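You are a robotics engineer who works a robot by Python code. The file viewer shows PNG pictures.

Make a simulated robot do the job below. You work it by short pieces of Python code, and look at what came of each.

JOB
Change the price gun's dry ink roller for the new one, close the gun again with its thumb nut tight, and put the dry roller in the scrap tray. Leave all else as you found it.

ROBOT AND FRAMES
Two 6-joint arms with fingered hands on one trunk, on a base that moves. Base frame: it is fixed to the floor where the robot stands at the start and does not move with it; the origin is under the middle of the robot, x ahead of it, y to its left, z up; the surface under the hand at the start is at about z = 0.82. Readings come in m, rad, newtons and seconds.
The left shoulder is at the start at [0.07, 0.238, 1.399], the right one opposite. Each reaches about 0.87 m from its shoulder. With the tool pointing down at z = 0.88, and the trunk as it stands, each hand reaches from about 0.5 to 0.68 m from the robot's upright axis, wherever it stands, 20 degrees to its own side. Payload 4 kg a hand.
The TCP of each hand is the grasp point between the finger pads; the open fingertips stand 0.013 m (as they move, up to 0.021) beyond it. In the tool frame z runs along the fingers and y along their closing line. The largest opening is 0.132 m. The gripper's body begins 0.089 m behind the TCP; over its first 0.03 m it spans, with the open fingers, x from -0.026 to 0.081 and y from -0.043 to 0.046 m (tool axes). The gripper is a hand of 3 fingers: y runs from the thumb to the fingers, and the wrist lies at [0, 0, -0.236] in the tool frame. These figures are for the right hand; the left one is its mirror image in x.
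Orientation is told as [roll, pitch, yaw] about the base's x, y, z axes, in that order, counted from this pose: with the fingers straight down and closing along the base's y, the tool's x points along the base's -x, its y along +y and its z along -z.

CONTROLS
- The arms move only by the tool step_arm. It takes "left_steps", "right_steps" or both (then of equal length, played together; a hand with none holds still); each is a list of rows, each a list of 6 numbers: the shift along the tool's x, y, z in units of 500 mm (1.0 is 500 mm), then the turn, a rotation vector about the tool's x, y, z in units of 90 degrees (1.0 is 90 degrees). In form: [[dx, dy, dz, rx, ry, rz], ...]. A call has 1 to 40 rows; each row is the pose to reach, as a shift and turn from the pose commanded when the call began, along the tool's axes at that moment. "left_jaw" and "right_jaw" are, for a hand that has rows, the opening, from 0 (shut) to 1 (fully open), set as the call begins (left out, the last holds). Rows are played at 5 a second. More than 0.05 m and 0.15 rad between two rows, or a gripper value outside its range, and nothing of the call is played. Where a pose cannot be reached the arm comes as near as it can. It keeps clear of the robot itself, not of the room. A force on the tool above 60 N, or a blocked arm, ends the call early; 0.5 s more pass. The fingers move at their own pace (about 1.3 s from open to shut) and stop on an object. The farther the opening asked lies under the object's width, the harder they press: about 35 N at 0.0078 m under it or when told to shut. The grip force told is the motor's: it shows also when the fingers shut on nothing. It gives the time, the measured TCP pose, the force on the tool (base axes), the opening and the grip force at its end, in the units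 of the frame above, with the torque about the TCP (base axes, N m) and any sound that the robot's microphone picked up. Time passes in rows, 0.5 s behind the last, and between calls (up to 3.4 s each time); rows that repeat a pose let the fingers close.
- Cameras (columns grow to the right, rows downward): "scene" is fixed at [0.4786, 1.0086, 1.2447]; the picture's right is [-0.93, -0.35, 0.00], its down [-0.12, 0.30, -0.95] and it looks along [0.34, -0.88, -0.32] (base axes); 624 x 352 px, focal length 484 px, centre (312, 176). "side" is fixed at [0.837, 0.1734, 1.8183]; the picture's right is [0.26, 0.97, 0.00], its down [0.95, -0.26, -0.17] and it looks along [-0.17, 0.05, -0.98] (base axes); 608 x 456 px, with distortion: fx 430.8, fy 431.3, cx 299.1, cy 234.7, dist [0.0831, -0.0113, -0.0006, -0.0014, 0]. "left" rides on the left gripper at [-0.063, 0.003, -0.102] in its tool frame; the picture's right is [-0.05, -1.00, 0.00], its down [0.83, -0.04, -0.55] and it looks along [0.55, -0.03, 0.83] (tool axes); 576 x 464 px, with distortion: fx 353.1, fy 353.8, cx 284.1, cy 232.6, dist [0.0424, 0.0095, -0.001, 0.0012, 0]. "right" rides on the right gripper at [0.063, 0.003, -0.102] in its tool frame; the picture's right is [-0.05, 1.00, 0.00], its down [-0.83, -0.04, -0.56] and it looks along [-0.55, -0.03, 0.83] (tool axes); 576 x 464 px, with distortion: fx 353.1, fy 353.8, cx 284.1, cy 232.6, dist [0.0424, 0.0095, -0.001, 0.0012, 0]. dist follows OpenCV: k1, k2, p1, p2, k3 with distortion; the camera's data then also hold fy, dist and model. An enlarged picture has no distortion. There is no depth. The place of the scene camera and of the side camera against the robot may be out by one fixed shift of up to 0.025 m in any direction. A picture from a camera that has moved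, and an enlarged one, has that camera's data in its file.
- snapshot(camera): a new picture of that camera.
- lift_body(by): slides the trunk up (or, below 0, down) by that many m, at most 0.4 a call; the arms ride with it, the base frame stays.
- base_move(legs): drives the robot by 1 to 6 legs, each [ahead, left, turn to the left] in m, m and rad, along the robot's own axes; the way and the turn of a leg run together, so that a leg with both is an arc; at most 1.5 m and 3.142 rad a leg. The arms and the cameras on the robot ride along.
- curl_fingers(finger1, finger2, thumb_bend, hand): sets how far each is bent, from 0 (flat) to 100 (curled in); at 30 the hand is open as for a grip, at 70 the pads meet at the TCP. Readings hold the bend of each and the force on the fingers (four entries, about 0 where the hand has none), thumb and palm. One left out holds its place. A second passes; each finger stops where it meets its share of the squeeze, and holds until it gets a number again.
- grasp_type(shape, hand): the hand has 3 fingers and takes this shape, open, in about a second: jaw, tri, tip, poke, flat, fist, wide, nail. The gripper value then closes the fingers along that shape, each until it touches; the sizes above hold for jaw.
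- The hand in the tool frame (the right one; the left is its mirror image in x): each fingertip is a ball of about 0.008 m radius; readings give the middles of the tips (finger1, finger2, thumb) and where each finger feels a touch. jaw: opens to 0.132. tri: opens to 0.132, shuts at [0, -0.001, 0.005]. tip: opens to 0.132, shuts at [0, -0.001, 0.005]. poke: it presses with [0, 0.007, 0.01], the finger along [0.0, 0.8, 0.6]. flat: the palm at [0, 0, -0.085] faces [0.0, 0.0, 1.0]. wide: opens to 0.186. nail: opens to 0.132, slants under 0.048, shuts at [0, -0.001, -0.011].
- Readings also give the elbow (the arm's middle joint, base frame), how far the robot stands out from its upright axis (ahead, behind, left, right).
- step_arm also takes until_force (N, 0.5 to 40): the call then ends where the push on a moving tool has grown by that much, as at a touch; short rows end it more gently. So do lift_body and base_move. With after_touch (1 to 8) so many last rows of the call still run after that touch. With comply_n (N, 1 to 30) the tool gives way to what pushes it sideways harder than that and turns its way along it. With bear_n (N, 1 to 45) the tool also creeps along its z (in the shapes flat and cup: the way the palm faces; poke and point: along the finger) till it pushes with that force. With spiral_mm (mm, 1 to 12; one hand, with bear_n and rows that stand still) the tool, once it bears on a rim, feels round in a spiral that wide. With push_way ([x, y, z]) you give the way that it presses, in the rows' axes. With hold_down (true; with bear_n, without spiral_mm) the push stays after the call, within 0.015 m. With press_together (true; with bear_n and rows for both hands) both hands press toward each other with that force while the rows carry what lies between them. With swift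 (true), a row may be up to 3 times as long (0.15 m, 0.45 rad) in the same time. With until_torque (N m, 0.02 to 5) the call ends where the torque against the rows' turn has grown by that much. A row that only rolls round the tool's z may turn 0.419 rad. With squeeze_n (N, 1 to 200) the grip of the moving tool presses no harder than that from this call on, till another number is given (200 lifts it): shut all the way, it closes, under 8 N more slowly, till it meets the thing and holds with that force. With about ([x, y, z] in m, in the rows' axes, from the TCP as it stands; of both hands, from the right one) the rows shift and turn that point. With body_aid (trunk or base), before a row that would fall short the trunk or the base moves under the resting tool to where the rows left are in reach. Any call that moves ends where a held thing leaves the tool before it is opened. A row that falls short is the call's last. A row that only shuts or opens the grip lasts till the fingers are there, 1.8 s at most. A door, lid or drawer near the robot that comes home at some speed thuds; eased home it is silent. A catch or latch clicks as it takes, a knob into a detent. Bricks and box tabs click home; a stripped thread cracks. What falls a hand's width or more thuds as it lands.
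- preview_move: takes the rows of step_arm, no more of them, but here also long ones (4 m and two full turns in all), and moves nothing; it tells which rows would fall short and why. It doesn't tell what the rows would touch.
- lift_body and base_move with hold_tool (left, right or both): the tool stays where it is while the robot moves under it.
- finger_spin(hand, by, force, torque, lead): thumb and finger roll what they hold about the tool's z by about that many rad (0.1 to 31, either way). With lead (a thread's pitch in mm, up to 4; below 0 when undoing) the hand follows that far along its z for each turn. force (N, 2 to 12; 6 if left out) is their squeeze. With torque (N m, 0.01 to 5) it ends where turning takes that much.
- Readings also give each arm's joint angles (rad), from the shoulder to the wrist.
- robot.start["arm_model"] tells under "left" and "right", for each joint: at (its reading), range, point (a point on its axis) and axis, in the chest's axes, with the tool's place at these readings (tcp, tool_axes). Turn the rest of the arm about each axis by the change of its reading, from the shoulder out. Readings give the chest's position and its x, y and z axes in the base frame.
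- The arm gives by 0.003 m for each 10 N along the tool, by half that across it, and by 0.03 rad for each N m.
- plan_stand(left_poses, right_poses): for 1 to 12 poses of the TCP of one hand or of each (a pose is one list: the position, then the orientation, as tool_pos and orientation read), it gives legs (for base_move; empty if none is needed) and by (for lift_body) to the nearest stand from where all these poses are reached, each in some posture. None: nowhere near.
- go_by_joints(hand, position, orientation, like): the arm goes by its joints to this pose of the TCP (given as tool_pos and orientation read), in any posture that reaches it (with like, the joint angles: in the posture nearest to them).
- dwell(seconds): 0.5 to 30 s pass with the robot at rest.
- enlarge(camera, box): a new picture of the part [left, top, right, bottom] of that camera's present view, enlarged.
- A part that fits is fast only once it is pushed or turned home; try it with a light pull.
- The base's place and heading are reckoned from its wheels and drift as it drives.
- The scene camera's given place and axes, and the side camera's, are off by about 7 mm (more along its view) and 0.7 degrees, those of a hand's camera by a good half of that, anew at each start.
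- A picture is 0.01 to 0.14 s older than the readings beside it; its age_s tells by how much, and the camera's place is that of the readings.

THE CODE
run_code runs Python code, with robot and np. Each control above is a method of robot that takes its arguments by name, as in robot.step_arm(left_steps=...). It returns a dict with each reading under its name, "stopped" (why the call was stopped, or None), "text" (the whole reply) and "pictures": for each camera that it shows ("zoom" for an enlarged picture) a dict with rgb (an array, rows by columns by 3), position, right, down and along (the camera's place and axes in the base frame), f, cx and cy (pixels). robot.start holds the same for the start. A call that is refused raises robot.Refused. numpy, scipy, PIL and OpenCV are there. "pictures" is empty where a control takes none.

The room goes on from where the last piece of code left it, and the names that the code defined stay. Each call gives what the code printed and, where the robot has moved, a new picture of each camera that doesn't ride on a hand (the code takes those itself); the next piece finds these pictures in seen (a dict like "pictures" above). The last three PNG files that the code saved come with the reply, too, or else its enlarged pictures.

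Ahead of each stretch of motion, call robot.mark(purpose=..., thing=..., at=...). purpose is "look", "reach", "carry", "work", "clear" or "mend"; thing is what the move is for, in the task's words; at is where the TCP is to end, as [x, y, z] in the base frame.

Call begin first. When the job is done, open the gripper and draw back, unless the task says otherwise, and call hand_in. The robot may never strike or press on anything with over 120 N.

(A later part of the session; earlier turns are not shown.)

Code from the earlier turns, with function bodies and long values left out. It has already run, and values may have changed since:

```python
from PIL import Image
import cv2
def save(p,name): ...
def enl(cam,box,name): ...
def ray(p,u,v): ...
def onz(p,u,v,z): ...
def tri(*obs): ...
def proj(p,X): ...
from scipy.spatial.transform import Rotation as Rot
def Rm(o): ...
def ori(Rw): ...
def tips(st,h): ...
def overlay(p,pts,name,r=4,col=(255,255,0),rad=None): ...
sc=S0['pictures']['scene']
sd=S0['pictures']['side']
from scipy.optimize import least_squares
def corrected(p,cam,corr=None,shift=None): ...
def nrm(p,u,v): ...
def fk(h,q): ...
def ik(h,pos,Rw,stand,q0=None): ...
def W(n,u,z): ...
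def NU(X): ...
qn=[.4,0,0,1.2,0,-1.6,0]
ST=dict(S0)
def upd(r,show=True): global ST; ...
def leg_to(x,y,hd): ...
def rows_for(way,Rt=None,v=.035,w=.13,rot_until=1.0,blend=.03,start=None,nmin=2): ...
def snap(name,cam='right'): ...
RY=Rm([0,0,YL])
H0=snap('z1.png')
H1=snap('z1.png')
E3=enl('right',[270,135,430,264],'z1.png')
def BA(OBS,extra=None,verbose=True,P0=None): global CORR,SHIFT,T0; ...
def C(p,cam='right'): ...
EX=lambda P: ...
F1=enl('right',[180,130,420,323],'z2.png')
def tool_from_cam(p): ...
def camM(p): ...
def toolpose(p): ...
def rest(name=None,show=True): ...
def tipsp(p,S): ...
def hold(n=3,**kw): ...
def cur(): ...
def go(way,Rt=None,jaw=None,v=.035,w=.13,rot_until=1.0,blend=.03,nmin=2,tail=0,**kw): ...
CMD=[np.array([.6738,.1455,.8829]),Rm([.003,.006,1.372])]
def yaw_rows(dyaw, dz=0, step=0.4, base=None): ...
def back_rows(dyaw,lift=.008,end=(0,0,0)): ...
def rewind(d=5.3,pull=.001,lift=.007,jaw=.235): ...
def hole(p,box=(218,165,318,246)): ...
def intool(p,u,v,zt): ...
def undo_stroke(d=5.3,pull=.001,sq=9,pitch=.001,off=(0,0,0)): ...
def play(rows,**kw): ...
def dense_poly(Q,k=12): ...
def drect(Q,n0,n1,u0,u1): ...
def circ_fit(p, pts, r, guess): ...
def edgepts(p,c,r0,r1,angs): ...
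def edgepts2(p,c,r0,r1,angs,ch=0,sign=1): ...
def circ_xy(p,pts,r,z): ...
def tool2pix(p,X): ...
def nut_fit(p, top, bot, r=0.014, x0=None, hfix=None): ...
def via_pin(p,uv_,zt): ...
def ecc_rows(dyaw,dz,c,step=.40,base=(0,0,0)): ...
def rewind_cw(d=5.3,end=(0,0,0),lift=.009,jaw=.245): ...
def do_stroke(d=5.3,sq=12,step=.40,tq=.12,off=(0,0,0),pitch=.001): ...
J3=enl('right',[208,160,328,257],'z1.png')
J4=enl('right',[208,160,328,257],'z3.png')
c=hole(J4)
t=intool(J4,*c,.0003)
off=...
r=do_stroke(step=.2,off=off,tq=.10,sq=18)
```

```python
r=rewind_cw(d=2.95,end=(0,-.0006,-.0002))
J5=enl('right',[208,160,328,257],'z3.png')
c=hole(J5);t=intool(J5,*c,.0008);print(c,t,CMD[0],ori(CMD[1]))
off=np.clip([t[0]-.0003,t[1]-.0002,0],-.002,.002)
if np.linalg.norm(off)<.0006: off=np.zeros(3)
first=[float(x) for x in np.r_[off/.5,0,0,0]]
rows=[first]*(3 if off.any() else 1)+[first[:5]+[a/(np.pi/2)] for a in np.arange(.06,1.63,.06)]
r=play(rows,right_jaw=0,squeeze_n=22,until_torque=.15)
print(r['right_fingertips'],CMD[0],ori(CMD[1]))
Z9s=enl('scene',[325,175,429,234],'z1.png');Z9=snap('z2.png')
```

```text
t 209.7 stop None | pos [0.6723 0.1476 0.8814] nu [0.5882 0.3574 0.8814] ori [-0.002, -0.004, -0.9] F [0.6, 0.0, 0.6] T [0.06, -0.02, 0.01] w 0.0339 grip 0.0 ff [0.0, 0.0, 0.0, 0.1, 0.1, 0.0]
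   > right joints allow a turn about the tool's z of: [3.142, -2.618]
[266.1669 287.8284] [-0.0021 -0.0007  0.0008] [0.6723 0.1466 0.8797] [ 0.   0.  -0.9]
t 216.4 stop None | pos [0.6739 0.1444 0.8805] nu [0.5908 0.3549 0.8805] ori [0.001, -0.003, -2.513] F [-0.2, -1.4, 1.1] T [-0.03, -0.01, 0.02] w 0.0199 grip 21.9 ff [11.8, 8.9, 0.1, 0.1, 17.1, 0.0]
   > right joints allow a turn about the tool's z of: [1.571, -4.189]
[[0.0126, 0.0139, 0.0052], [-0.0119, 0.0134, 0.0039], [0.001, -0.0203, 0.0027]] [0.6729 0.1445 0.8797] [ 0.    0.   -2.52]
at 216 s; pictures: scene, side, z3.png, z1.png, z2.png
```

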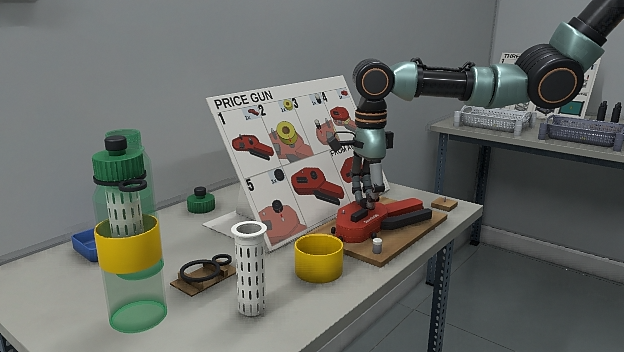

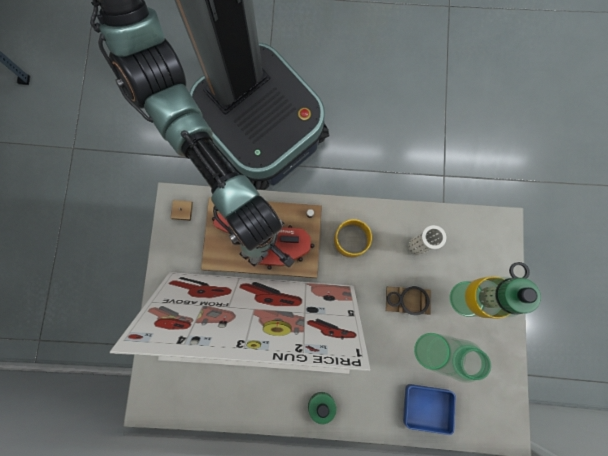

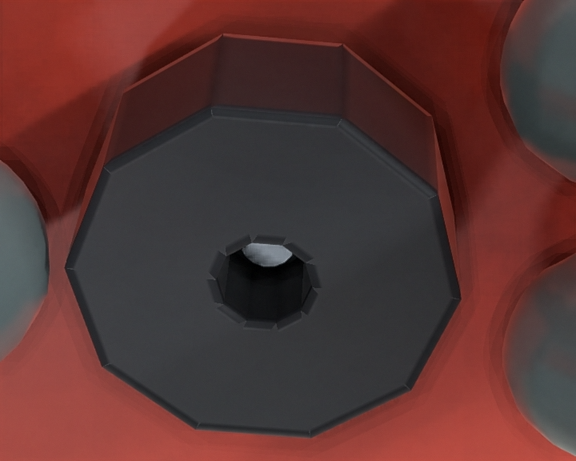

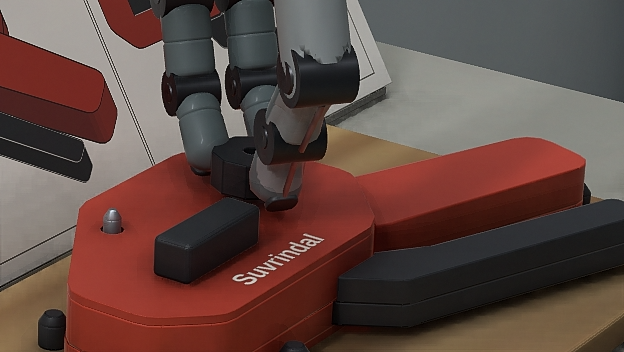

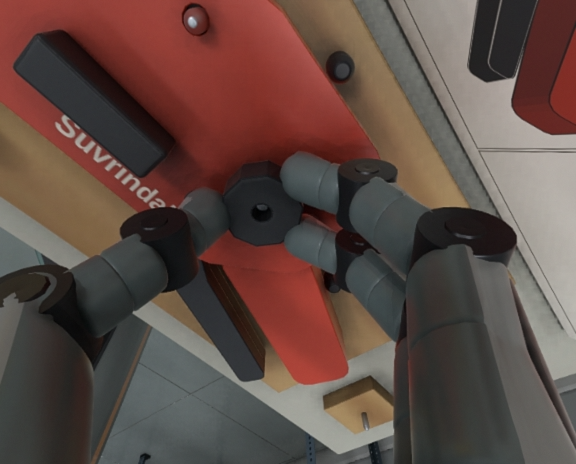

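```python
J6=enl('right',[208,160,328,257],'z3.png')
rows=[[0,0,0,0,0,a/(np.pi/2)] for a in np.arange(.07,1.41,.07)]
r=play(rows,until_torque=.15)
print(r['right_fingertips'],CMD[0],ori(CMD[1]))
Z10s=enl('scene',[325,175,429,234],'z1.png');Z10=enl('right',[208,160,328,257],'z2.png')
```

```text
t 220.9 stop None | pos [0.6723 0.1451 0.8814] nu [0.5891 0.355  0.8814] ori [0.001, 0.0, 2.362] F [-1.4, 2.5, -0.5] T [0.03, 0.05, 0.04] w 0.0201 grip 21.3 ff [12.3, 10.3, 0.0, 0.0, 17.9, 0.1]
   > right joints allow a turn about the tool's z of: [0.175, -5.585]
[[0.0126, 0.0139, 0.0052], [-0.0119, 0.0134, 0.0039], [0.001, -0.0203, 0.0027]] [0.6729 0.1445 0.8797] [0.     0.     2.3632]
at 221 s; pictures: scene, side, z3.png, z1.png, z2.png
```

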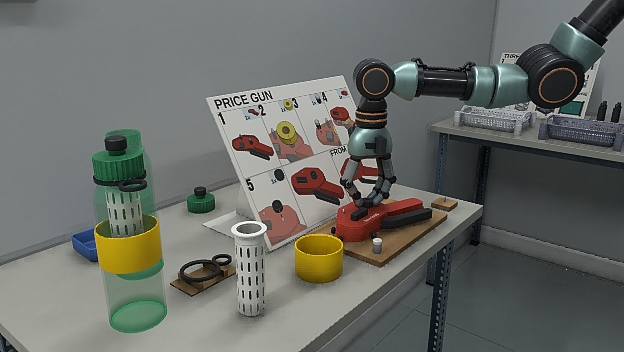

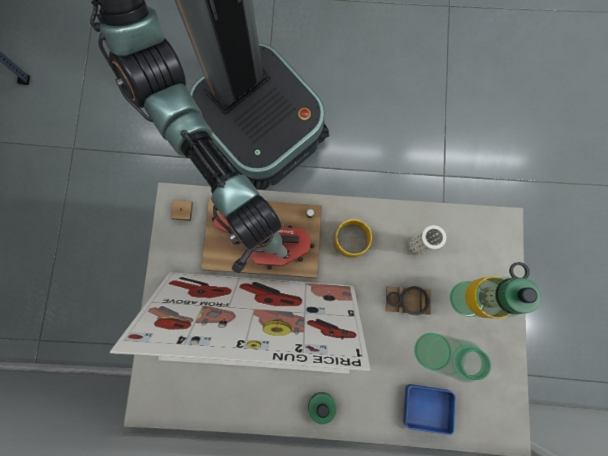

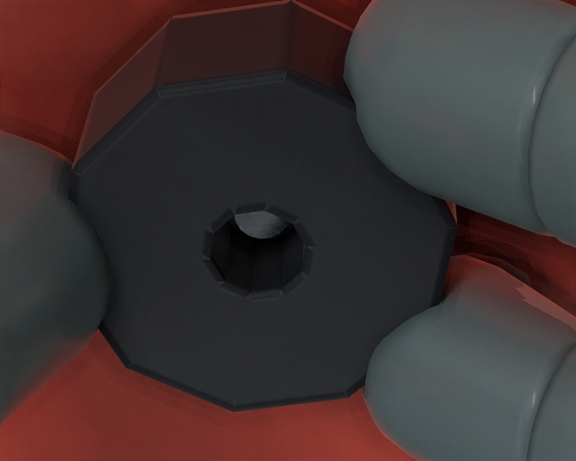

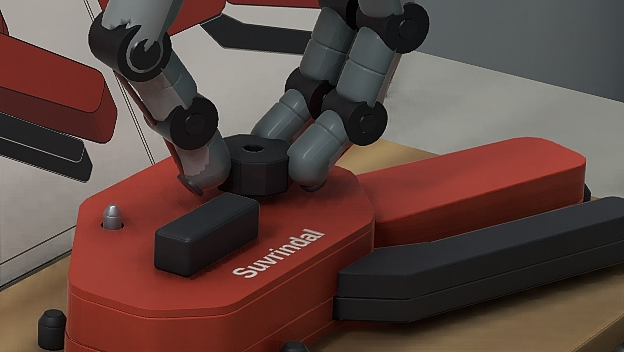

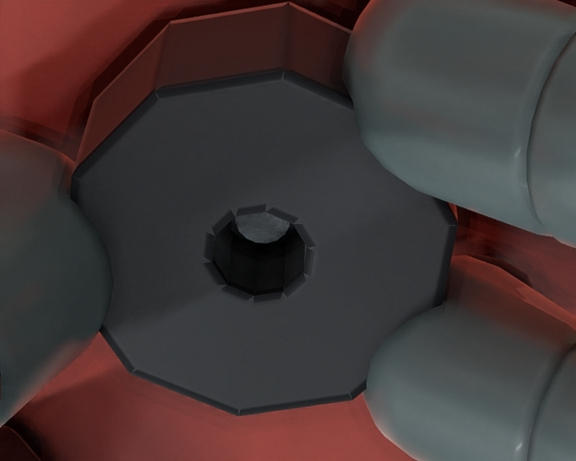

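```python
def stud_depth(p,hc,edge,zt):
    c=intool(p,*hc,zt);f=lambda z:intool(p,*edge,z[0])[0]-(c[0]-.00205)
    return least_squares(f,[zt+.004],x_scale=1e-3).x[0]-zt
def show(p,c,name,k=5,h=45):
    a=p['rgb'][int(c[1]-h):int(c[1]+h),int(c[0]-h):int(c[0]+h)]
    a=np.clip((a/255.)**.6*255,0,255).astype(np.uint8)
    return cv2.resize(a,None,fx=k,fy=k,interpolation=cv2.INTER_CUBIC)
Image.fromarray(np.hstack([show(E3,(123,341),0),show(F1,(207,162),0)])).save('z1.png')
print('orig',stud_depth(E3,(123,342),(122,336.5),.95-.8806),stud_depth(F1,(207,162.5),(207,160),.8964-.8806))
print('J5',stud_depth(J5,(264.5,282),(266,266.5),.001),'J6',stud_depth(J6,(259,252),(261,239),.002),'now',stud_depth(Z10,(260,253.5),(262,243.5),.002))
```

```text
orig 0.004657070711929043 0.004593590232683832
J5 0.005440899056669922 J6 0.005268620788742117 now 0.0048251458115237565
at 221 s; pictures: z1.png
```

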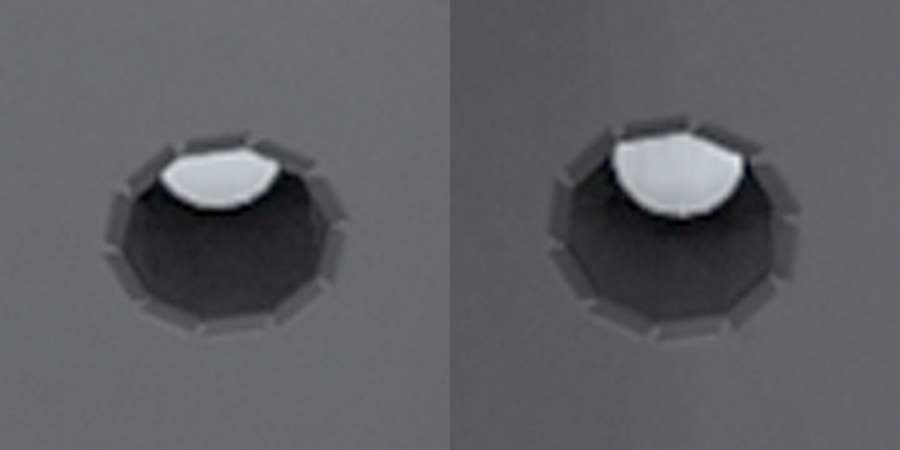

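```python
e=CMD[1].T@(np.array([.6719,.1462,.8797])-CMD[0])
r=rewind_cw(d=5.3,end=e)
J7=enl('right',[208,160,328,257],'z3.png');Z11s=enl('scene',[325,175,429,234],'z1.png')
c=hole(J7);t=intool(J7,*c,.001);print(c,t,CMD[0],ori(CMD[1]))
```

```text
t 226.3 stop None | pos [0.672  0.1455 0.8817] nu [0.5886 0.3553 0.8817] ori [-0.002, -0.002, 1.382] F [-0.1, 0.4, -0.1] T [0.01, -0.01, 0.0] w 0.0328 grip 0.1 ff [0.0, 0.1, 0.1, 0.0, 0.0, 0.0]
   > right joints allow a turn about the tool's z of: [5.585, -0.349]
[250.7035 250.2109] [ 0.001  -0.0015  0.001 ] [0.6719 0.1462 0.8797] [0.   0.   1.38]
at 226 s; pictures: scene, side, z3.png, z1.png
```

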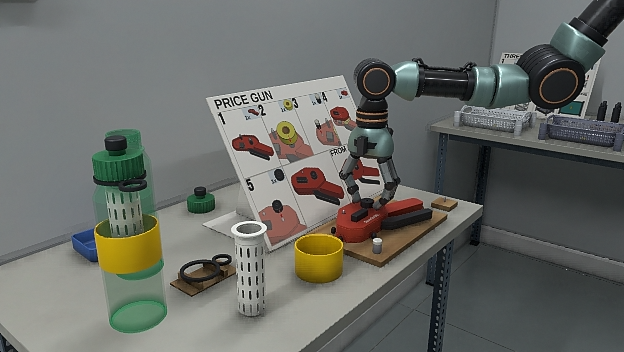

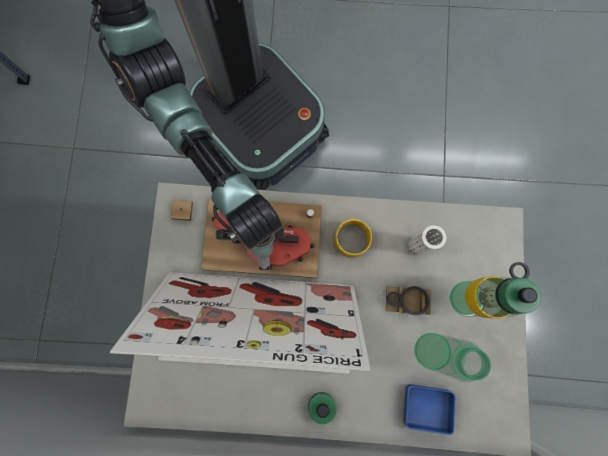

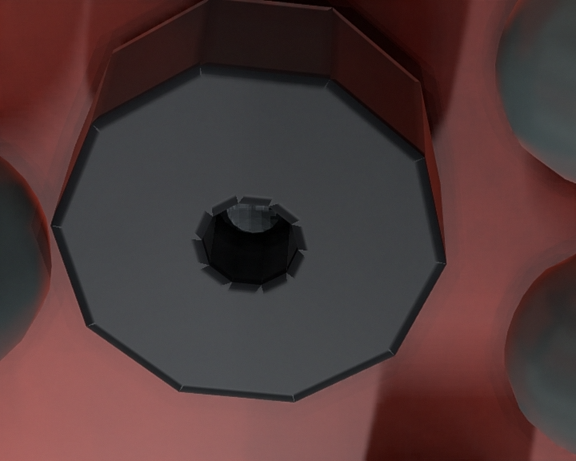

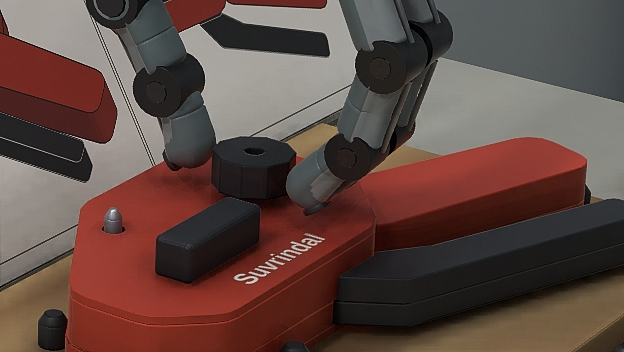

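```python
first=[.0008/.5,-.0013/.5,.0005/.5,0,0,0]
angs=np.arange(.13,4.5,.13)
rows=[first]*3+[[first[0],first[1],first[2]+.0008*a/6.283/.5,0,0,float(a/(np.pi/2))] for a in angs]
print(len(rows))
r=play(rows,right_jaw=0,squeeze_n=20,until_torque=.14)
print(r['right_fingertips'],CMD[0],ori(CMD[1]))
Z12s=enl('scene',[325,175,429,234],'z1.png');Z12=enl('right',[208,160,328,257],'z2.png');Z12f=snap('z3.png')
```

```text
37
t 232.9 stop stopped in row 25 (right hand): the torque grew by the amount asked; the commanded pose is now the measured one | pos [0.6734 0.1471 0.8805] nu [0.5894 0.3573 0.8805] ori [0.001, 0.003, -1.398] F [-0.3, -1.5, -0.1] T [-0.01, -0.03, 0.04] w 0.0177 grip 20.3 ff [11.7, 8.1, 0.1, 0.0, 19.6, 0.1]
   > right joints allow a turn about the tool's z of: [2.793, -3.142]
   > stopped in row 25 (right hand): the torque grew by the amount asked; the commanded pose is now the measured one
CMD on line [0.673  0.1452 0.8788] miss 0.0026406545799490273
[[0.0119, 0.0157, 0.0051], [-0.0119, 0.0137, 0.0056], [-0.0003, -0.0197, 0.0038]] [0.673  0.1452 0.8788] [ 0.      0.     -1.3955]
at 233 s; pictures: scene, side, z1.png, z2.png, z3.png
```

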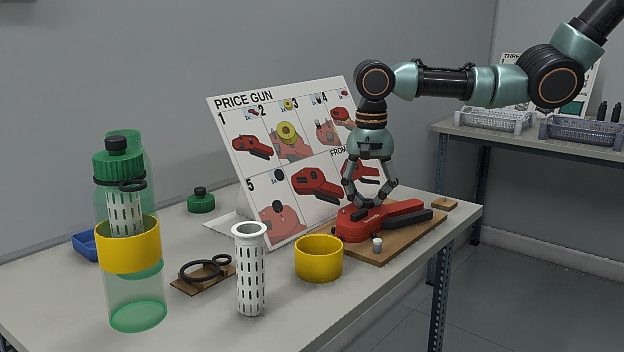

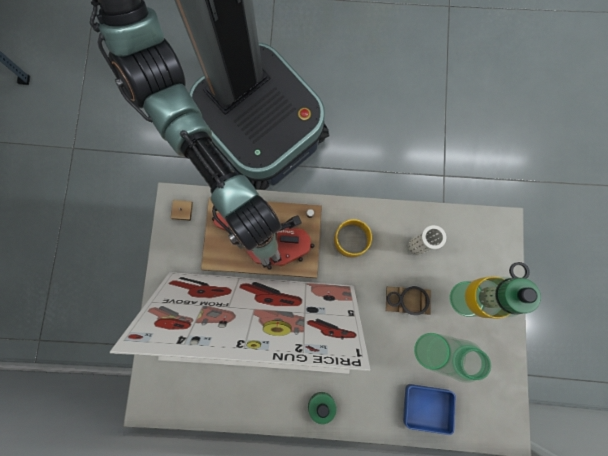

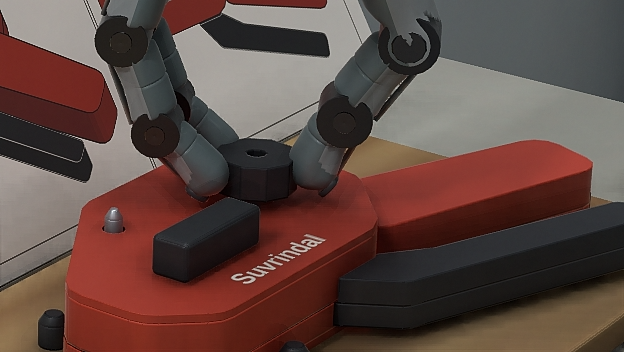

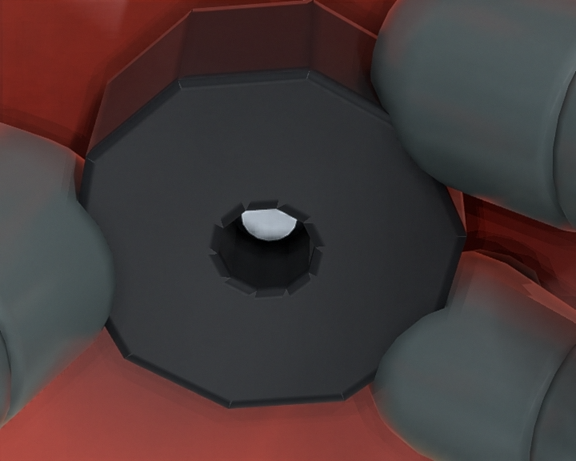

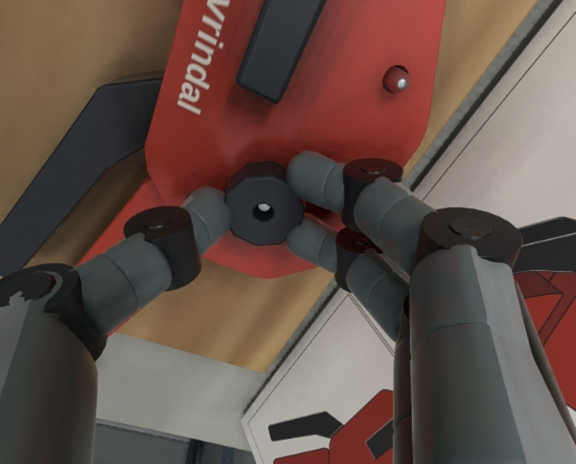

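```python
print('depth',stud_depth(Z12,(266.5,249),(268,240.5),.0015))
rows=[[0,0,0,0,0,a/(np.pi/2)] for a in (.02,.04,.06,.08,.10,.12,.12,.12)]
r=play(rows,squeeze_n=28,right_jaw=0,until_torque=.25)
print(r['right_fingertips'],CMD[0],ori(CMD[1]))
Z13s=enl('scene',[325,175,429,234],'z1.png');Z13=enl('right',[208,160,328,257],'z2.png');Z13f=snap('z3.png')
```

```text
depth 0.004628562521708485
t 235.6 stop None | pos [0.6728 0.1437 0.8803] nu [0.59   0.3539 0.8803] ori [-0.002, 0.002, -1.516] F [-2.0, -0.3, 0.7] T [0.03, -0.04, 0.14] w 0.0183 grip 28.2 ff [15.1, 10.1, 0.0, 0.1, 28.2, 0.0]
   > right joints allow a turn about the tool's z of: [2.618, -3.316]
[[0.0119, 0.0157, 0.0051], [-0.0119, 0.0137, 0.0056], [-0.0003, -0.019, 0.0035]] [0.673  0.1452 0.8788] [ 0.      0.     -1.5155]
at 236 s; pictures: scene, side, z1.png, z2.png, z3.png
```

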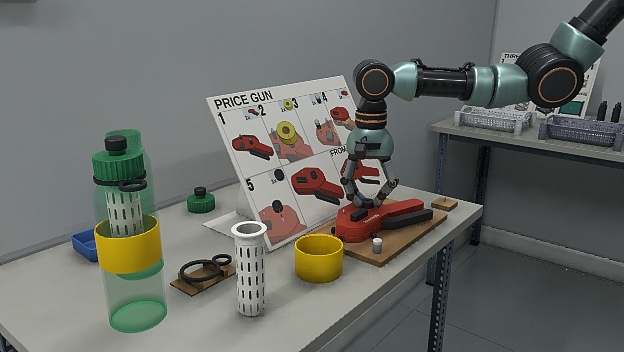

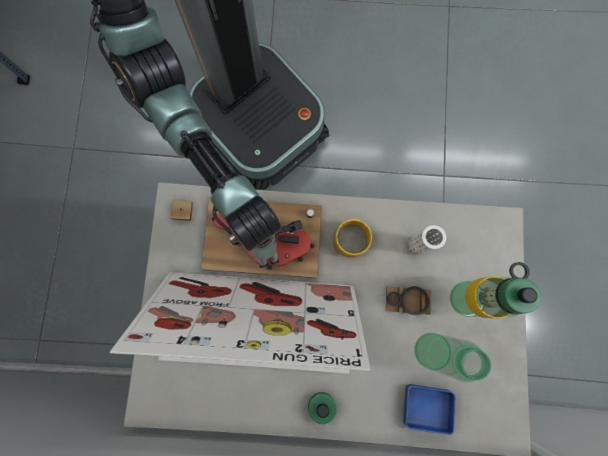

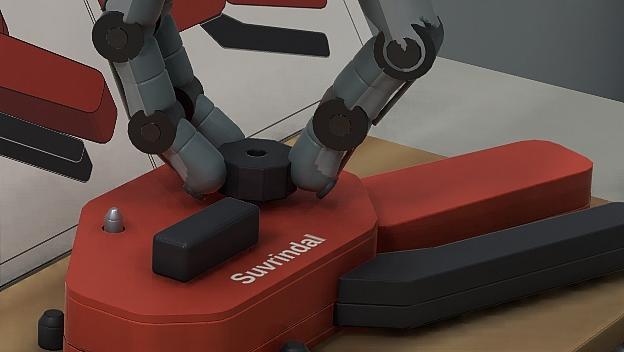

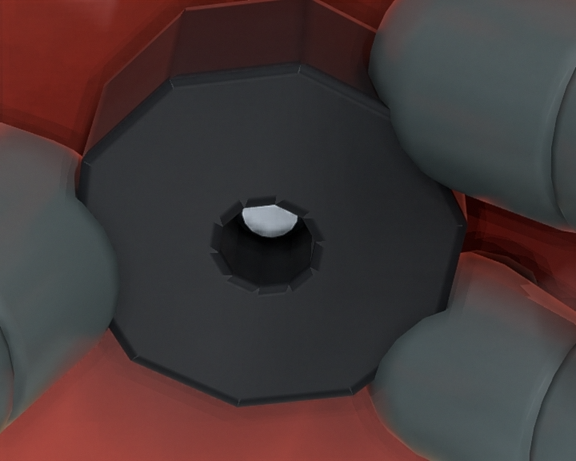

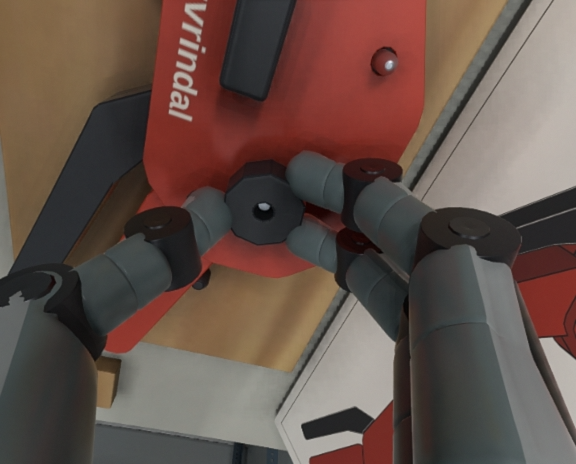

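```python
rows=[[0,0,0,0,0,a/(np.pi/2)] for a in (.025,.05,.075,.10,.125,.125,.125)]
r=play(rows,until_torque=.15)
print(r['right_fingertips'],CMD[0],ori(CMD[1]))
Z14s=enl('scene',[325,175,429,234],'z1.png');Z14=enl('right',[208,160,328,257],'z2.png')
```

```text
t 237.3 stop None | pos [0.6729 0.1434 0.8803] nu [0.5902 0.3536 0.8803] ori [0.003, 0.003, -1.639] F [-3.9, -0.5, -0.3] T [-0.01, -0.03, 0.2] w 0.0183 grip 27.7 ff [15.5, 10.5, 0.0, 0.0, 28.8, 0.0]
   > right joints allow a turn about the tool's z of: [2.443, -3.316]
[[0.0119, 0.0157, 0.0051], [-0.0119, 0.0137, 0.0056], [-0.0003, -0.019, 0.0035]] [0.673  0.1452 0.8788] [ 0.      0.     -1.6405]
at 237 s; pictures: scene, side, z1.png, z2.png
```

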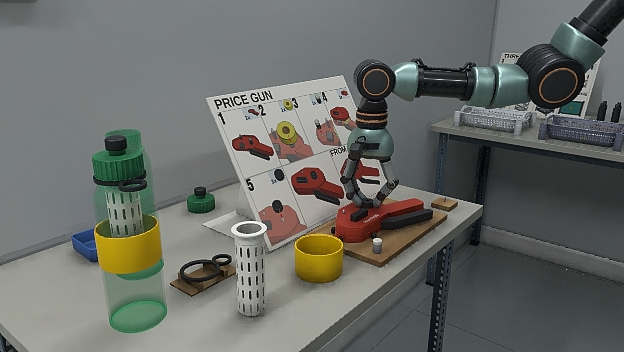

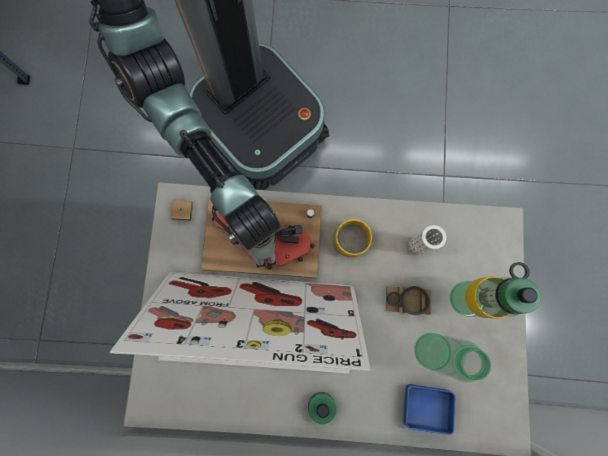

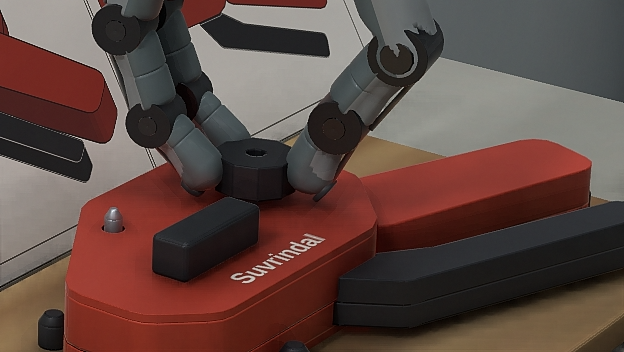

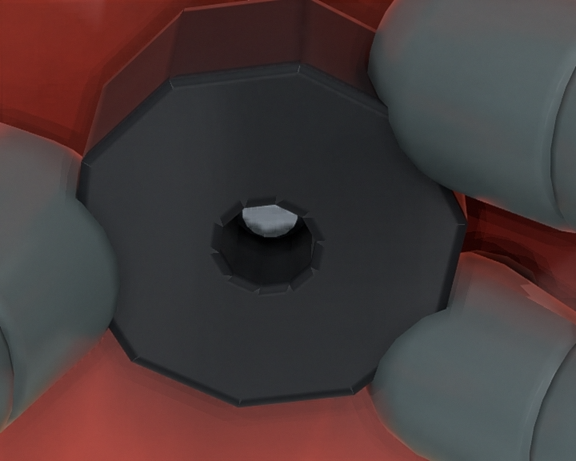

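```python
robot.mark(purpose='clear',thing='thumb nut',at=(CMD[0]+[0,0,.035]).tolist())
rows=[[0]*6]+rows_for([CMD[0]+[0,0,.035]],None,v=.02)
r=play(rows,right_jaw=.26)
T1=enl('side',[380,255,560,445],'z1.png');T2=enl('scene',[40,110,260,340],'z2.png');T3=enl('scene',[325,188,429,247],'z3.png')
```

```text
t 239.4 stop None | pos [0.675  0.1444 0.9157] nu [0.5918 0.3553 0.9157] ori [0.002, 0.001, -1.644] F [-0.1, 0.2, -0.1] T [0.0, 0.01, -0.02] w 0.0333 grip 0.0 ff [0.0, 0.1, 0.0, 0.1, 0.0, 0.0]
   > right joints allow a turn about the tool's z of: [2.443, -3.491]
at 239 s; pictures: scene, side, z1.png, z2.png, z3.png
```

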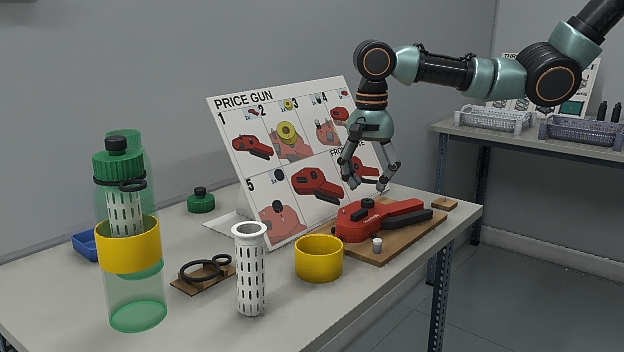

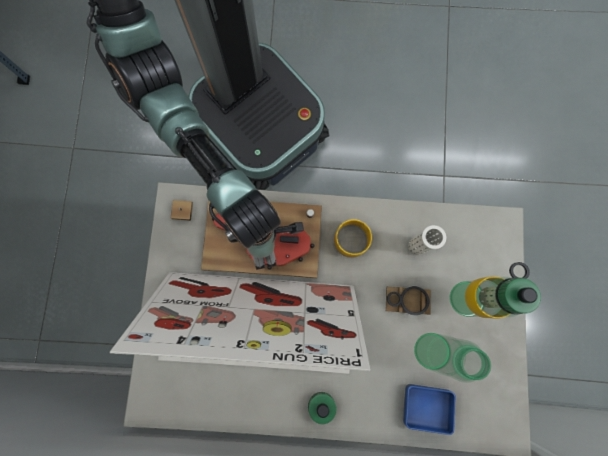

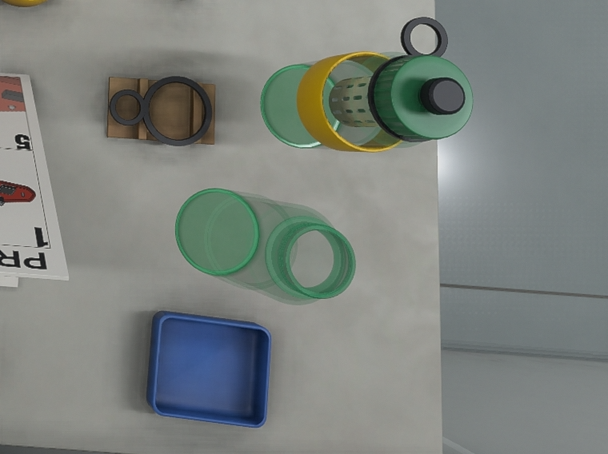

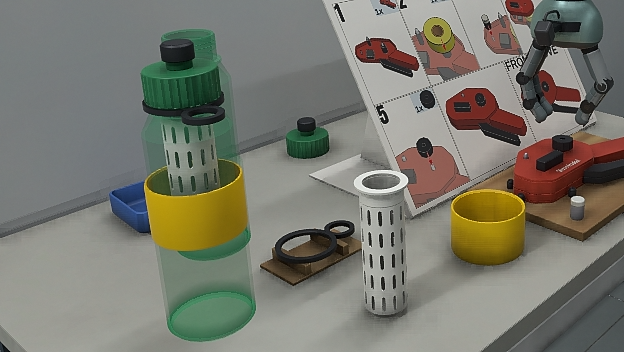

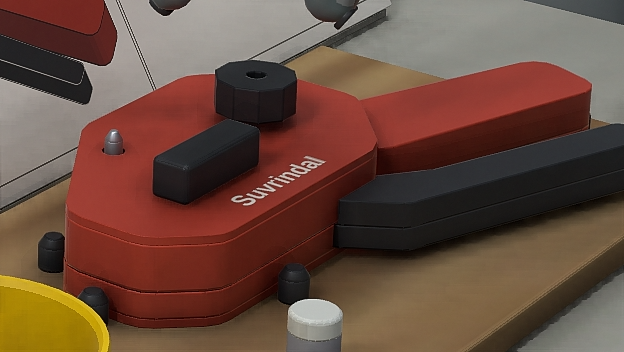

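```python
t1=C(T1,'side');t2_=C(T2,'scene');h0=C(H0)
X,e=tri((t2_,111,194),(t1,264,424));print('tray corner',NU(X),e)
X2,e=tri((h0,165,392),(t1,270,326));print('tray corner2',NU(X2),e)
TRC=np.array([NU(onz(t1,u,v,.85)) for u,v in[(154,310),(273,324),(266,428),(151,412)]]);print(TRC,TRC.mean(0))
print('open bottle top',NU(tri((t2_,187,37),(t1,319,260))[0]),'base',NU(onz(t1,217,231,.8215)),'r',43*.98/t1['f'])
print('full top',NU(tri((t2_,176,45),(t1,447,96))[0]),'base',NU(onz(t1,304,105,.8215)),'loop',NU(tri((t2_,203,114),(t1,424,40))[0]))
print('leg L',NU(onz(h0,333,113,0)),'leg R',NU(tri((C(sc,'scene'),447,248),(C(H1),130,347))[0]),NU(onz(C(H1),130,347,0)))
print('wall foot',NU(onz(C(sd,'side'),580,414,0)),NU(onz(C(sd,'side'),60,370,0)))
sdc=C(sd,'side');print('base corners (start frame)',[onz(sdc,u,v,.3) for u,v in[(165,178),(260,150),(138,80),(235,54)]],onz(sdc,265,168,.08))
print(ST['stands out'],ST['robot x, y, heading'],ST['chest position'],ST['trunk travel left (down, up)'])
print('dry',NU(tri((C(T3,'scene'),315,309),(C(seen['side'],'side'),310.5,212.5))[0]))
```

```text
tray corner [0.9438 0.7806 0.8472] [0.0021367274359594475, 0.0021367274359591843]
tray corner2 [0.8664 0.7879 0.8288] [0.004611848231552598, 0.00461184823155272]
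[[0.8574 0.6825 0.85  ]
 [0.8607 0.7876 0.85  ]
 [0.9476 0.7834 0.85  ]
 [0.9425 0.6833 0.85  ]] [0.9021 0.7342 0.85  ]
open bottle top [0.7861 0.7445 1.0555] base [0.787  0.7448 0.8215] r 0.04007608178792202
full top [0.6661 0.8202 1.0828] base [0.6654 0.8229 0.8215] loop [0.6224 0.8281 1.0357]
leg L [0.5148 0.9094 0.    ] leg R [0.4462 0.2428 0.8167] [-0.1791 -0.8352  0.    ]
wall foot [1.0187 1.5626 0.    ] [ 1.0247 -0.4686  0.    ]
base corners (start frame) [array([ 0.2545, -0.1659,  0.3   ]), array([0.2323, 0.1907, 0.3   ]), array([-0.1366, -0.1843,  0.3   ]), array([-0.157 ,  0.1878,  0.3   ])] [0.2276 0.1943 0.08  ]
[0.599, 0.249, 0.547, 0.407] [0.0364, 0.2225, 0.466] [0.0386, 0.2257, 1.3987] [-0.844, 0.096]
dry [0.5044 0.4513 0.8575]
at 239 s; pictures: none, as the robot has not moved
```

```python
def cyl(n,u,r,z0,z1): return [W(n+r*np.cos(a),u+r*np.sin(a),z) for a in np.arange(0,6.28,.4) for z in np.linspace(z0,z1,max(2,int((z1-z0)/.02)))]
OB={'open':np.array(cyl(.786,.7445,.04,.82,1.02)+cyl(.786,.7445,.031,1.02,1.056)),
'full':np.array(cyl(.666,.821,.045,.82,1.06)+cyl(.666,.821,.017,1.06,1.083)+cyl(.622,.828,.02,1.03,1.04)),
'white':np.array(cyl(.556,.703,.026,.82,.954)),
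'card':np.array([W(.663+(.81-.663)*t,u,.825+.262*t) for t in np.linspace(0,1,16) for u in np.linspace(.14,.565,22)]),
'wall':np.array([W(1.015,u,z) for u in np.arange(.5,.95,.02) for z in np.arange(.8,1.5,.02)])}
def segd(Q,a,b):
    d=b-a;t=np.clip((Q-a)@d/(d@d+1e-12),0,1);return np.linalg.norm(Q-(a+t[:,None]*d),axis=1).min()
def clear(q,stand):
    x,y,hd,zc=stand;Rb=Rot.from_euler('z',hd).as_matrix();o=np.array([x,y,zc])
    tcp,Rt,pts=fk('right',q);pts=[Rb@p+o for p in pts];tcp=Rb@tcp+o;Rt=Rb@Rt;T=lambda *v:tcp+Rt@np.array(v)
    caps={'upper':(pts[1],pts[3],.06),'elbow':(pts[3],pts[3],.07),'fore':(pts[3],pts[5],.046),'wrist':(pts[5],pts[5],.058),'palm':(T(0,0,-.2),T(0,0,-.11),.048),
    'cam':(T(.063,0,-.102),T(.07,0,-.15),.026),'f':(T(0,.012,0),T(0,.04,-.05),.024),'th':(T(0,-.012,0),T(0,-.045,-.05),.014),'load':(T(0,0,0),T(0,0,.02),.01)}
    return min((segd(Q,a,b)-r,k,n) for k,(a,b,r) in caps.items() for n,Q in OB.items())
def base_clear(x,y,hd):
    out=[]
    for L_ in (W(.515,.909,0),W(.515,.12,0)):
        p=Rot.from_euler('z',-hd).apply(L_-[x,y,0])[:2];d=np.maximum(np.abs(p)-.18,0);out.append(np.linalg.norm(d)-.08-.03)
    return min(out)
TRAY=W(.908,.728,.853)
res=[]
for zc in(1.40,1.45):
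 for hd in(.1,.25,.4,.55):
  for n0 in(.18,.22,.26,.30):
   for u0 in(.52,.58,.64,.70):
    s=W(n0,u0,0);st=(s[0],s[1],hd,zc);bc=base_clear(*st[:3])
    if bc<.03: continue
    q,e,m,el=ik('right',TRAY,RY,st,qn)
    if e>.001: continue
    cl=clear(q,st);q2,e2,m2,_=ik('right',TRAY+[0,0,.2],RY,st,q);q3,e3,m3,_=ik('right',TRAY+[0,0,.27],RY,st,q)
    res.append((round(cl[0],3),cl[1:],zc,hd,n0,u0,'base',round(bc,2),'m',round(m,2),round(m2,2),round(m3,2),round(e2,3),round(e3,3)))
for o in sorted(res,key=lambda o:-o[0]): print(*o)
```

```text
0.025 ('th', 'open') 1.4 0.25 0.26 0.58 base 0.1 m 0.26 0.06 0.0 0.0 0.024
0.025 ('th', 'open') 1.4 0.25 0.3 0.58 base 0.07 m 0.35 0.0 0.0 0.007 0.047
0.025 ('th', 'open') 1.4 0.4 0.22 0.58 base 0.15 m 0.3 0.06 0.0 0.0 0.023
0.025 ('th', 'open') 1.4 0.4 0.26 0.52 base 0.16 m 0.28 0.06 0.0 0.0 0.024
0.025 ('th', 'open') 1.4 0.4 0.26 0.58 base 0.12 m 0.55 0.0 0.0 0.007 0.045
0.025 ('th', 'open') 1.4 0.4 0.3 0.52 base 0.13 m 0.42 0.0 0.0 0.007 0.047
0.025 ('th', 'open') 1.4 0.4 0.3 0.58 base 0.09 m 0.47 0.0 0.0 0.024 0.059
0.025 ('th', 'open') 1.4 0.55 0.18 0.64 base 0.13 m 0.65 0.09 0.0 0.0 0.013
0.025 ('th', 'open') 1.4 0.55 0.22 0.52 base 0.19 m 0.32 0.07 0.0 0.0 0.021
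0.025 ('th', 'open') 1.4 0.55 0.22 0.58 base 0.15 m 0.59 0.02 0.0 0.0 0.028
0.025 ('fore', 'open') 1.4 0.55 0.22 0.64 base 0.11 m 0.55 0.04 0.0 0.0 0.018
0.025 ('fore', 'open') 1.4 0.55 0.22 0.7 base 0.06 m 0.56 0.14 0.0 0.0 0.0
0.025 ('th', 'open') 1.4 0.55 0.26 0.52 base 0.16 m 0.57 0.0 0.0 0.003 0.04
0.025 ('th', 'open') 1.4 0.55 0.26 0.7 base 0.03 m 0.52 0.18 0.06 0.0 0.0
0.025 ('th', 'open') 1.45 0.25 0.26 0.64 base 0.07 m 0.27 0.1 0.0 0.0 0.018
0.025 ('th', 'open') 1.45 0.25 0.26 0.7 base 0.04 m 0.56 0.06 0.0 0.0 0.027
0.025 ('th', 'open') 1.45 0.25 0.3 0.58 base 0.07 m 0.32 0.1 0.0 0.0 0.019
0.025 ('th', 'open') 1.45 0.25 0.3 0.64 base 0.04 m 0.44 0.02 0.0 0.0 0.036
0.025 ('th', 'open') 1.45 0.4 0.22 0.64 base 0.11 m 0.15 0.13 0.0 0.0 0.009
0.025 ('th', 'open') 1.45 0.4 0.22 0.7 base 0.07 m 0.62 0.12 0.0 0.0 0.009
0.025 ('th', 'open') 1.45 0.4 0.26 0.58 base 0.12 m 0.38 0.1 0.0 0.0 0.018
0.025 ('th', 'open') 1.45 0.4 0.26 0.64 base 0.08 m 0.63 0.06 0.0 0.0 0.024
0.025 ('th', 'open') 1.45 0.4 0.26 0.7 base 0.04 m 0.64 0.07 0.0 0.0 0.015
0.025 ('th', 'open') 1.45 0.4 0.3 0.52 base 0.13 m 0.27 0.1 0.0 0.0 0.018
0.025 ('th', 'open') 1.45 0.4 0.3 0.58 base 0.09 m 0.5 0.03 0.0 0.0 0.035
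0.025 ('th', 'open') 1.45 0.4 0.3 0.64 base 0.05 m 0.59 0.0 0.0 0.001 0.033
0.025 ('th', 'open') 1.45 0.55 0.18 0.7 base 0.08 m 0.46 0.24 0.1 0.0 0.0
0.025 ('th', 'open') 1.45 0.55 0.22 0.58 base 0.15 m 0.32 0.14 0.0 0.0 0.005
0.025 ('th', 'open') 1.45 0.55 0.22 0.64 base 0.11 m 0.69 0.15 0.0 0.0 0.001
0.025 ('th', 'open') 1.45 0.55 0.22 0.7 base 0.06 m 0.7 0.24 0.11 0.0 0.0
0.025 ('th', 'open') 1.45 0.55 0.26 0.52 base 0.16 m 0.36 0.11 0.0 0.0 0.014
0.025 ('th', 'open') 1.45 0.55 0.26 0.58 base 0.13 m 0.68 0.08 0.0 0.0 0.017
0.025 ('th', 'open') 1.45 0.55 0.26 0.64 base 0.08 m 0.64 0.12 0.0 0.0 0.005
0.025 ('th', 'open') 1.45 0.55 0.26 0.7 base 0.03 m 0.65 0.25 0.15 0.0 0.0
0.025 ('th', 'open') 1.45 0.55 0.3 0.52 base 0.13 m 0.57 0.04 0.0 0.0 0.029
0.025 ('th', 'open') 1.45 0.55 0.3 0.58 base 0.1 m 0.6 0.02 0.0 0.0 0.024
0.025 ('th', 'open') 1.45 0.55 0.3 0.64 base 0.05 m 0.59 0.08 0.0 0.0 0.008
0.024 ('fore', 'open') 1.4 0.25 0.26 0.64 base 0.07 m 0.48 0.0 0.0 0.006 0.046
0.024 ('fore', 'open') 1.4 0.4 0.18 0.7 base 0.1 m 0.55 0.07 0.0 0.0 0.019
0.024 ('fore', 'open') 1.4 0.4 0.22 0.64 base 0.11 m 0.6 0.01 0.0 0.0 0.034
0.024 ('fore', 'card') 1.4 0.55 0.26 0.58 base 0.13 m 0.5 0.0 0.0 0.008 0.035
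0.024 ('fore', 'card') 1.4 0.55 0.26 0.64 base 0.08 m 0.49 0.01 0.0 0.0 0.018
0.023 ('fore', 'open') 1.4 0.4 0.3 0.64 base 0.05 m 0.42 0.0 0.0 0.025 0.049
0.022 ('fore', 'open') 1.4 0.25 0.22 0.7 base 0.07 m 0.6 0.01 0.0 0.0 0.035
0.022 ('fore', 'open') 1.4 0.4 0.26 0.64 base 0.08 m 0.49 0.0 0.0 0.014 0.044
0.022 ('fore', 'open') 1.4 0.55 0.18 0.7 base 0.08 m 0.62 0.14 0.0 0.0 0.002
0.02 ('fore', 'open') 1.4 0.25 0.3 0.64 base 0.04 m 0.44 0.0 0.0 0.025 0.063
0.019 ('fore', 'open') 1.4 0.4 0.22 0.7 base 0.07 m 0.54 0.0 0.0 0.0 0.028
0.019 ('fore', 'open') 1.4 0.4 0.26 0.7 base 0.04 m 0.47 0.0 0.0 0.008 0.03
0.016 ('fore', 'open') 1.4 0.25 0.26 0.7 base 0.04 m 0.5 0.0 0.0 0.016 0.05
0.011 ('fore', 'card') 1.4 0.55 0.3 0.52 base 0.13 m 0.48 0.0 0.0 0.019 0.051
0.009 ('fore', 'card') 1.4 0.55 0.3 0.58 base 0.1 m 0.44 0.0 0.0 0.017 0.039
0.008 ('fore', 'card') 1.4 0.55 0.3 0.64 base 0.05 m 0.44 0.0 0.0 0.003 0.017
at 239 s; pictures: none, as the robot has not moved
```

```python
RD=Rm([0,0,-1.5])
DRN=W(.5040,.4510,.8573)
DG2=DRN-RD[:,1]*.003;DG2[2]=.8573
robot.mark(purpose='reach',thing='dry ink roller',at=DG2.tolist())
r=go([[DG2[0],DG2[1],.912],[DG2[0],DG2[1],.877]],RD,v=.03,blend=.025,jaw=.19)
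D1=snap('z1.png');D1z=enl('right',[200,120,340,233],'z2.png');print(proj(C(D1z),DRN))
```

```text
t 241.2 stop None | pos [0.6212 0.2647 0.8787] nu [0.502  0.4516 0.8787] ori [-0.003, 0.005, -1.508] F [1.4, 0.2, 0.6] T [0.02, -0.04, -0.02] w 0.0253 grip 0.1 ff [0.1, 0.1, 0.1, 0.0, 0.0, 0.0]
   > right joints allow a turn about the tool's z of: [2.443, -3.316]
[295.5769 277.2304]
at 241 s; pictures: scene, side, z1.png, z2.png
```

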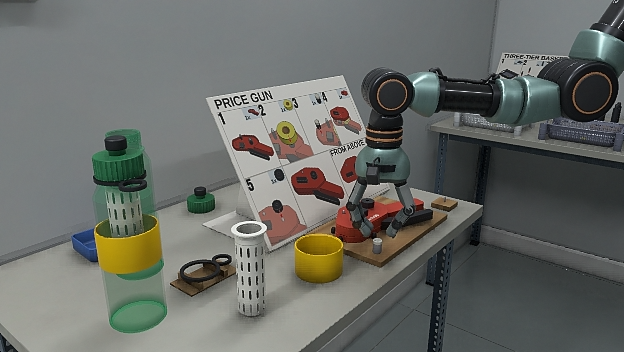

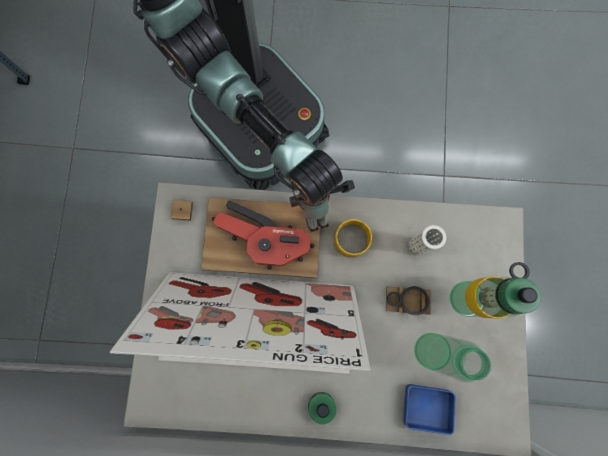

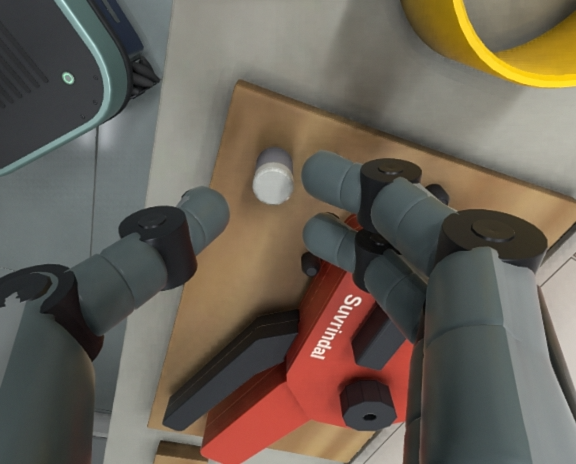

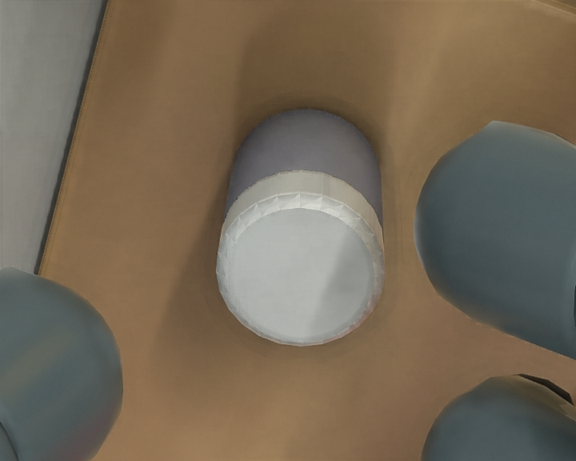

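```python
t=circ_fit(D1z,edgepts(D1z,(300,269),65,95,np.arange(0,181,12)),.008,[0,0,.02]);print(t)
t=t[0] if t[1]<.0004 else intool(D1z,300,273,.022)
tgt=CMD[0]+RD@np.array([t[0],t[1]-.0028,min(t[2]-.0005,.0225)]);print(NU(tgt))
r=go([tgt],RD,v=.009,until_force=4)
r=hold(1,right_jaw=0,squeeze_n=10)
print(r['right_fingertips'])
D2z=enl('right',[200,150,340,263],'z1.png')
# plan the carry
s=W(.245,.58,0);ST2=(s[0],s[1],.42)
def ride(p,frm,to):
    return Rot.from_euler('z',to[2]-frm[2]).apply(np.array(p)-[frm[0],frm[1],0])+[to[0],to[1],0]
now=ST['robot x, y, heading'];TR=W(.903,.730,1.11)
P0=ride(TR,ST2,now);print('P0',NU(P0))
for zc,z in((1.48,1.11),(1.43,1.06),(1.43,1.0),(1.43,.95),(1.43,.90),(1.43,.8485)):
    st=ST2+(zc,)
    for yw in(-1.55,-1.9):
        q,e,m,el=ik('right',[TR[0],TR[1],z],Rm([0,0,yw]),st,qn);print(zc,z,yw,q.round(2),round(e,4),round(m,2),clear(q,st))
q=ik('right',TR,Rm([0,0,-1.55]),ST2+(1.48,),qn)[0]
print([round(clear(q,tuple(np.array(now)+(np.array(ST2)-now)*t)+(1.48,))[0],3) for t in np.linspace(0,1,11)],base_clear(*ST2))
```

```text
(array([-0.0018,  0.002 ,  0.0248]), np.float64(0.0005081616322792802))
[0.5009 0.4492 0.8555]
t 242.6 stop None | pos [0.6191 0.2629 0.8576] nu [0.5006 0.4493 0.8576] ori [-0.003, 0.005, -1.508] F [0.0, 0.0, 0.6] T [0.03, -0.03, -0.01] w 0.0253 grip 0.0 ff [0.0, 0.1, 0.1, 0.0, 0.1, 0.0]
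   > right joints allow a turn about the tool's z of: [2.443, -3.316]
t 243.9 stop None | pos [0.6192 0.2629 0.8577] nu [0.5007 0.4493 0.8577] ori [-0.003, 0.005, -1.508] F [0.4, -0.2, -0.1] T [0.0, 0.02, 0.03] w 0.0083 grip 6.7 ff [2.3, 2.9, 0.1, 0.0, 5.0, 0.0]
   > right joints allow a turn about the tool's z of: [2.443, -3.316]
[[0.0116, 0.0127, 0.0051], [-0.0128, 0.013, 0.0053], [0.0005, -0.0101, 0.004]]
P0 [0.6129 0.4024 1.11  ]
1.48 1.11 -1.55 [ 0.66  0.23  0.    1.29  0.19 -1.96  0.33] 0.0 0.04 (np.float64(0.05052803739021484), 'f', 'wall')
1.48 1.11 -1.9 [ 0.66  0.23  0.    1.29  0.19 -1.96  0.68] 0.0 0.04 (np.float64(0.04868746986732352), 'f', 'wall')
1.43 1.06 -1.55 [ 0.66  0.23  0.    1.29  0.19 -1.96  0.33] 0.0 0.04 (np.float64(0.05119586849877388), 'f', 'wall')
1.43 1.06 -1.9 [ 0.66  0.23  0.    1.29  0.19 -1.96  0.68] 0.0 0.04 (np.float64(0.049372055700808735), 'f', 'wall')
1.43 1.0 -1.55 [ 0.61  0.21  0.    1.18  0.18 -1.81  0.32] 0.0 0.2 (np.float64(0.035767127497878526), 'th', 'open')
1.43 1.0 -1.9 [ 0.61  0.21  0.    1.18  0.18 -1.81  0.67] 0.0 0.2 (np.float64(0.029060279878874253), 'th', 'open')
1.43 0.95 -1.55 [ 0.6   0.2   0.    1.05  0.16 -1.66  0.3 ] 0.0 0.35 (np.float64(0.026959389215528103), 'th', 'open')
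1.43 0.95 -1.9 [ 0.6   0.2   0.    1.05  0.16 -1.66  0.65] 0.0 0.35 (np.float64(0.01983310683922073), 'th', 'open')
1.43 0.9 -1.55 [ 0.62  0.18  0.    0.86  0.15 -1.49  0.28] 0.0 0.52 (np.float64(0.027034597911000456), 'th', 'open')
1.43 0.9 -1.9 [ 0.62  0.18  0.    0.86  0.15 -1.49  0.63] 0.0 0.52 (np.float64(0.01992411926038093), 'th', 'open')
1.43 0.8485 -1.55 [ 0.72  0.16  0.    0.52  0.13 -1.25  0.25] 0.0 0.48 (np.float64(0.02819773372915072), 'th', 'open')
1.43 0.8485 -1.9 [ 0.72  0.16  0.    0.52  0.13 -1.25  0.6 ] 0.0 0.48 (np.float64(0.02132217837382746), 'th', 'open')
[np.float64(0.15), np.float64(0.124), np.float64(0.099), np.float64(0.074), np.float64(0.049), np.float64(0.023), np.float64(0.022), np.float64(0.053), np.float64(0.067), np.float64(0.068), np.float64(0.051)] 0.1318076170230388
at 244 s; pictures: scene, side, z1.png
```

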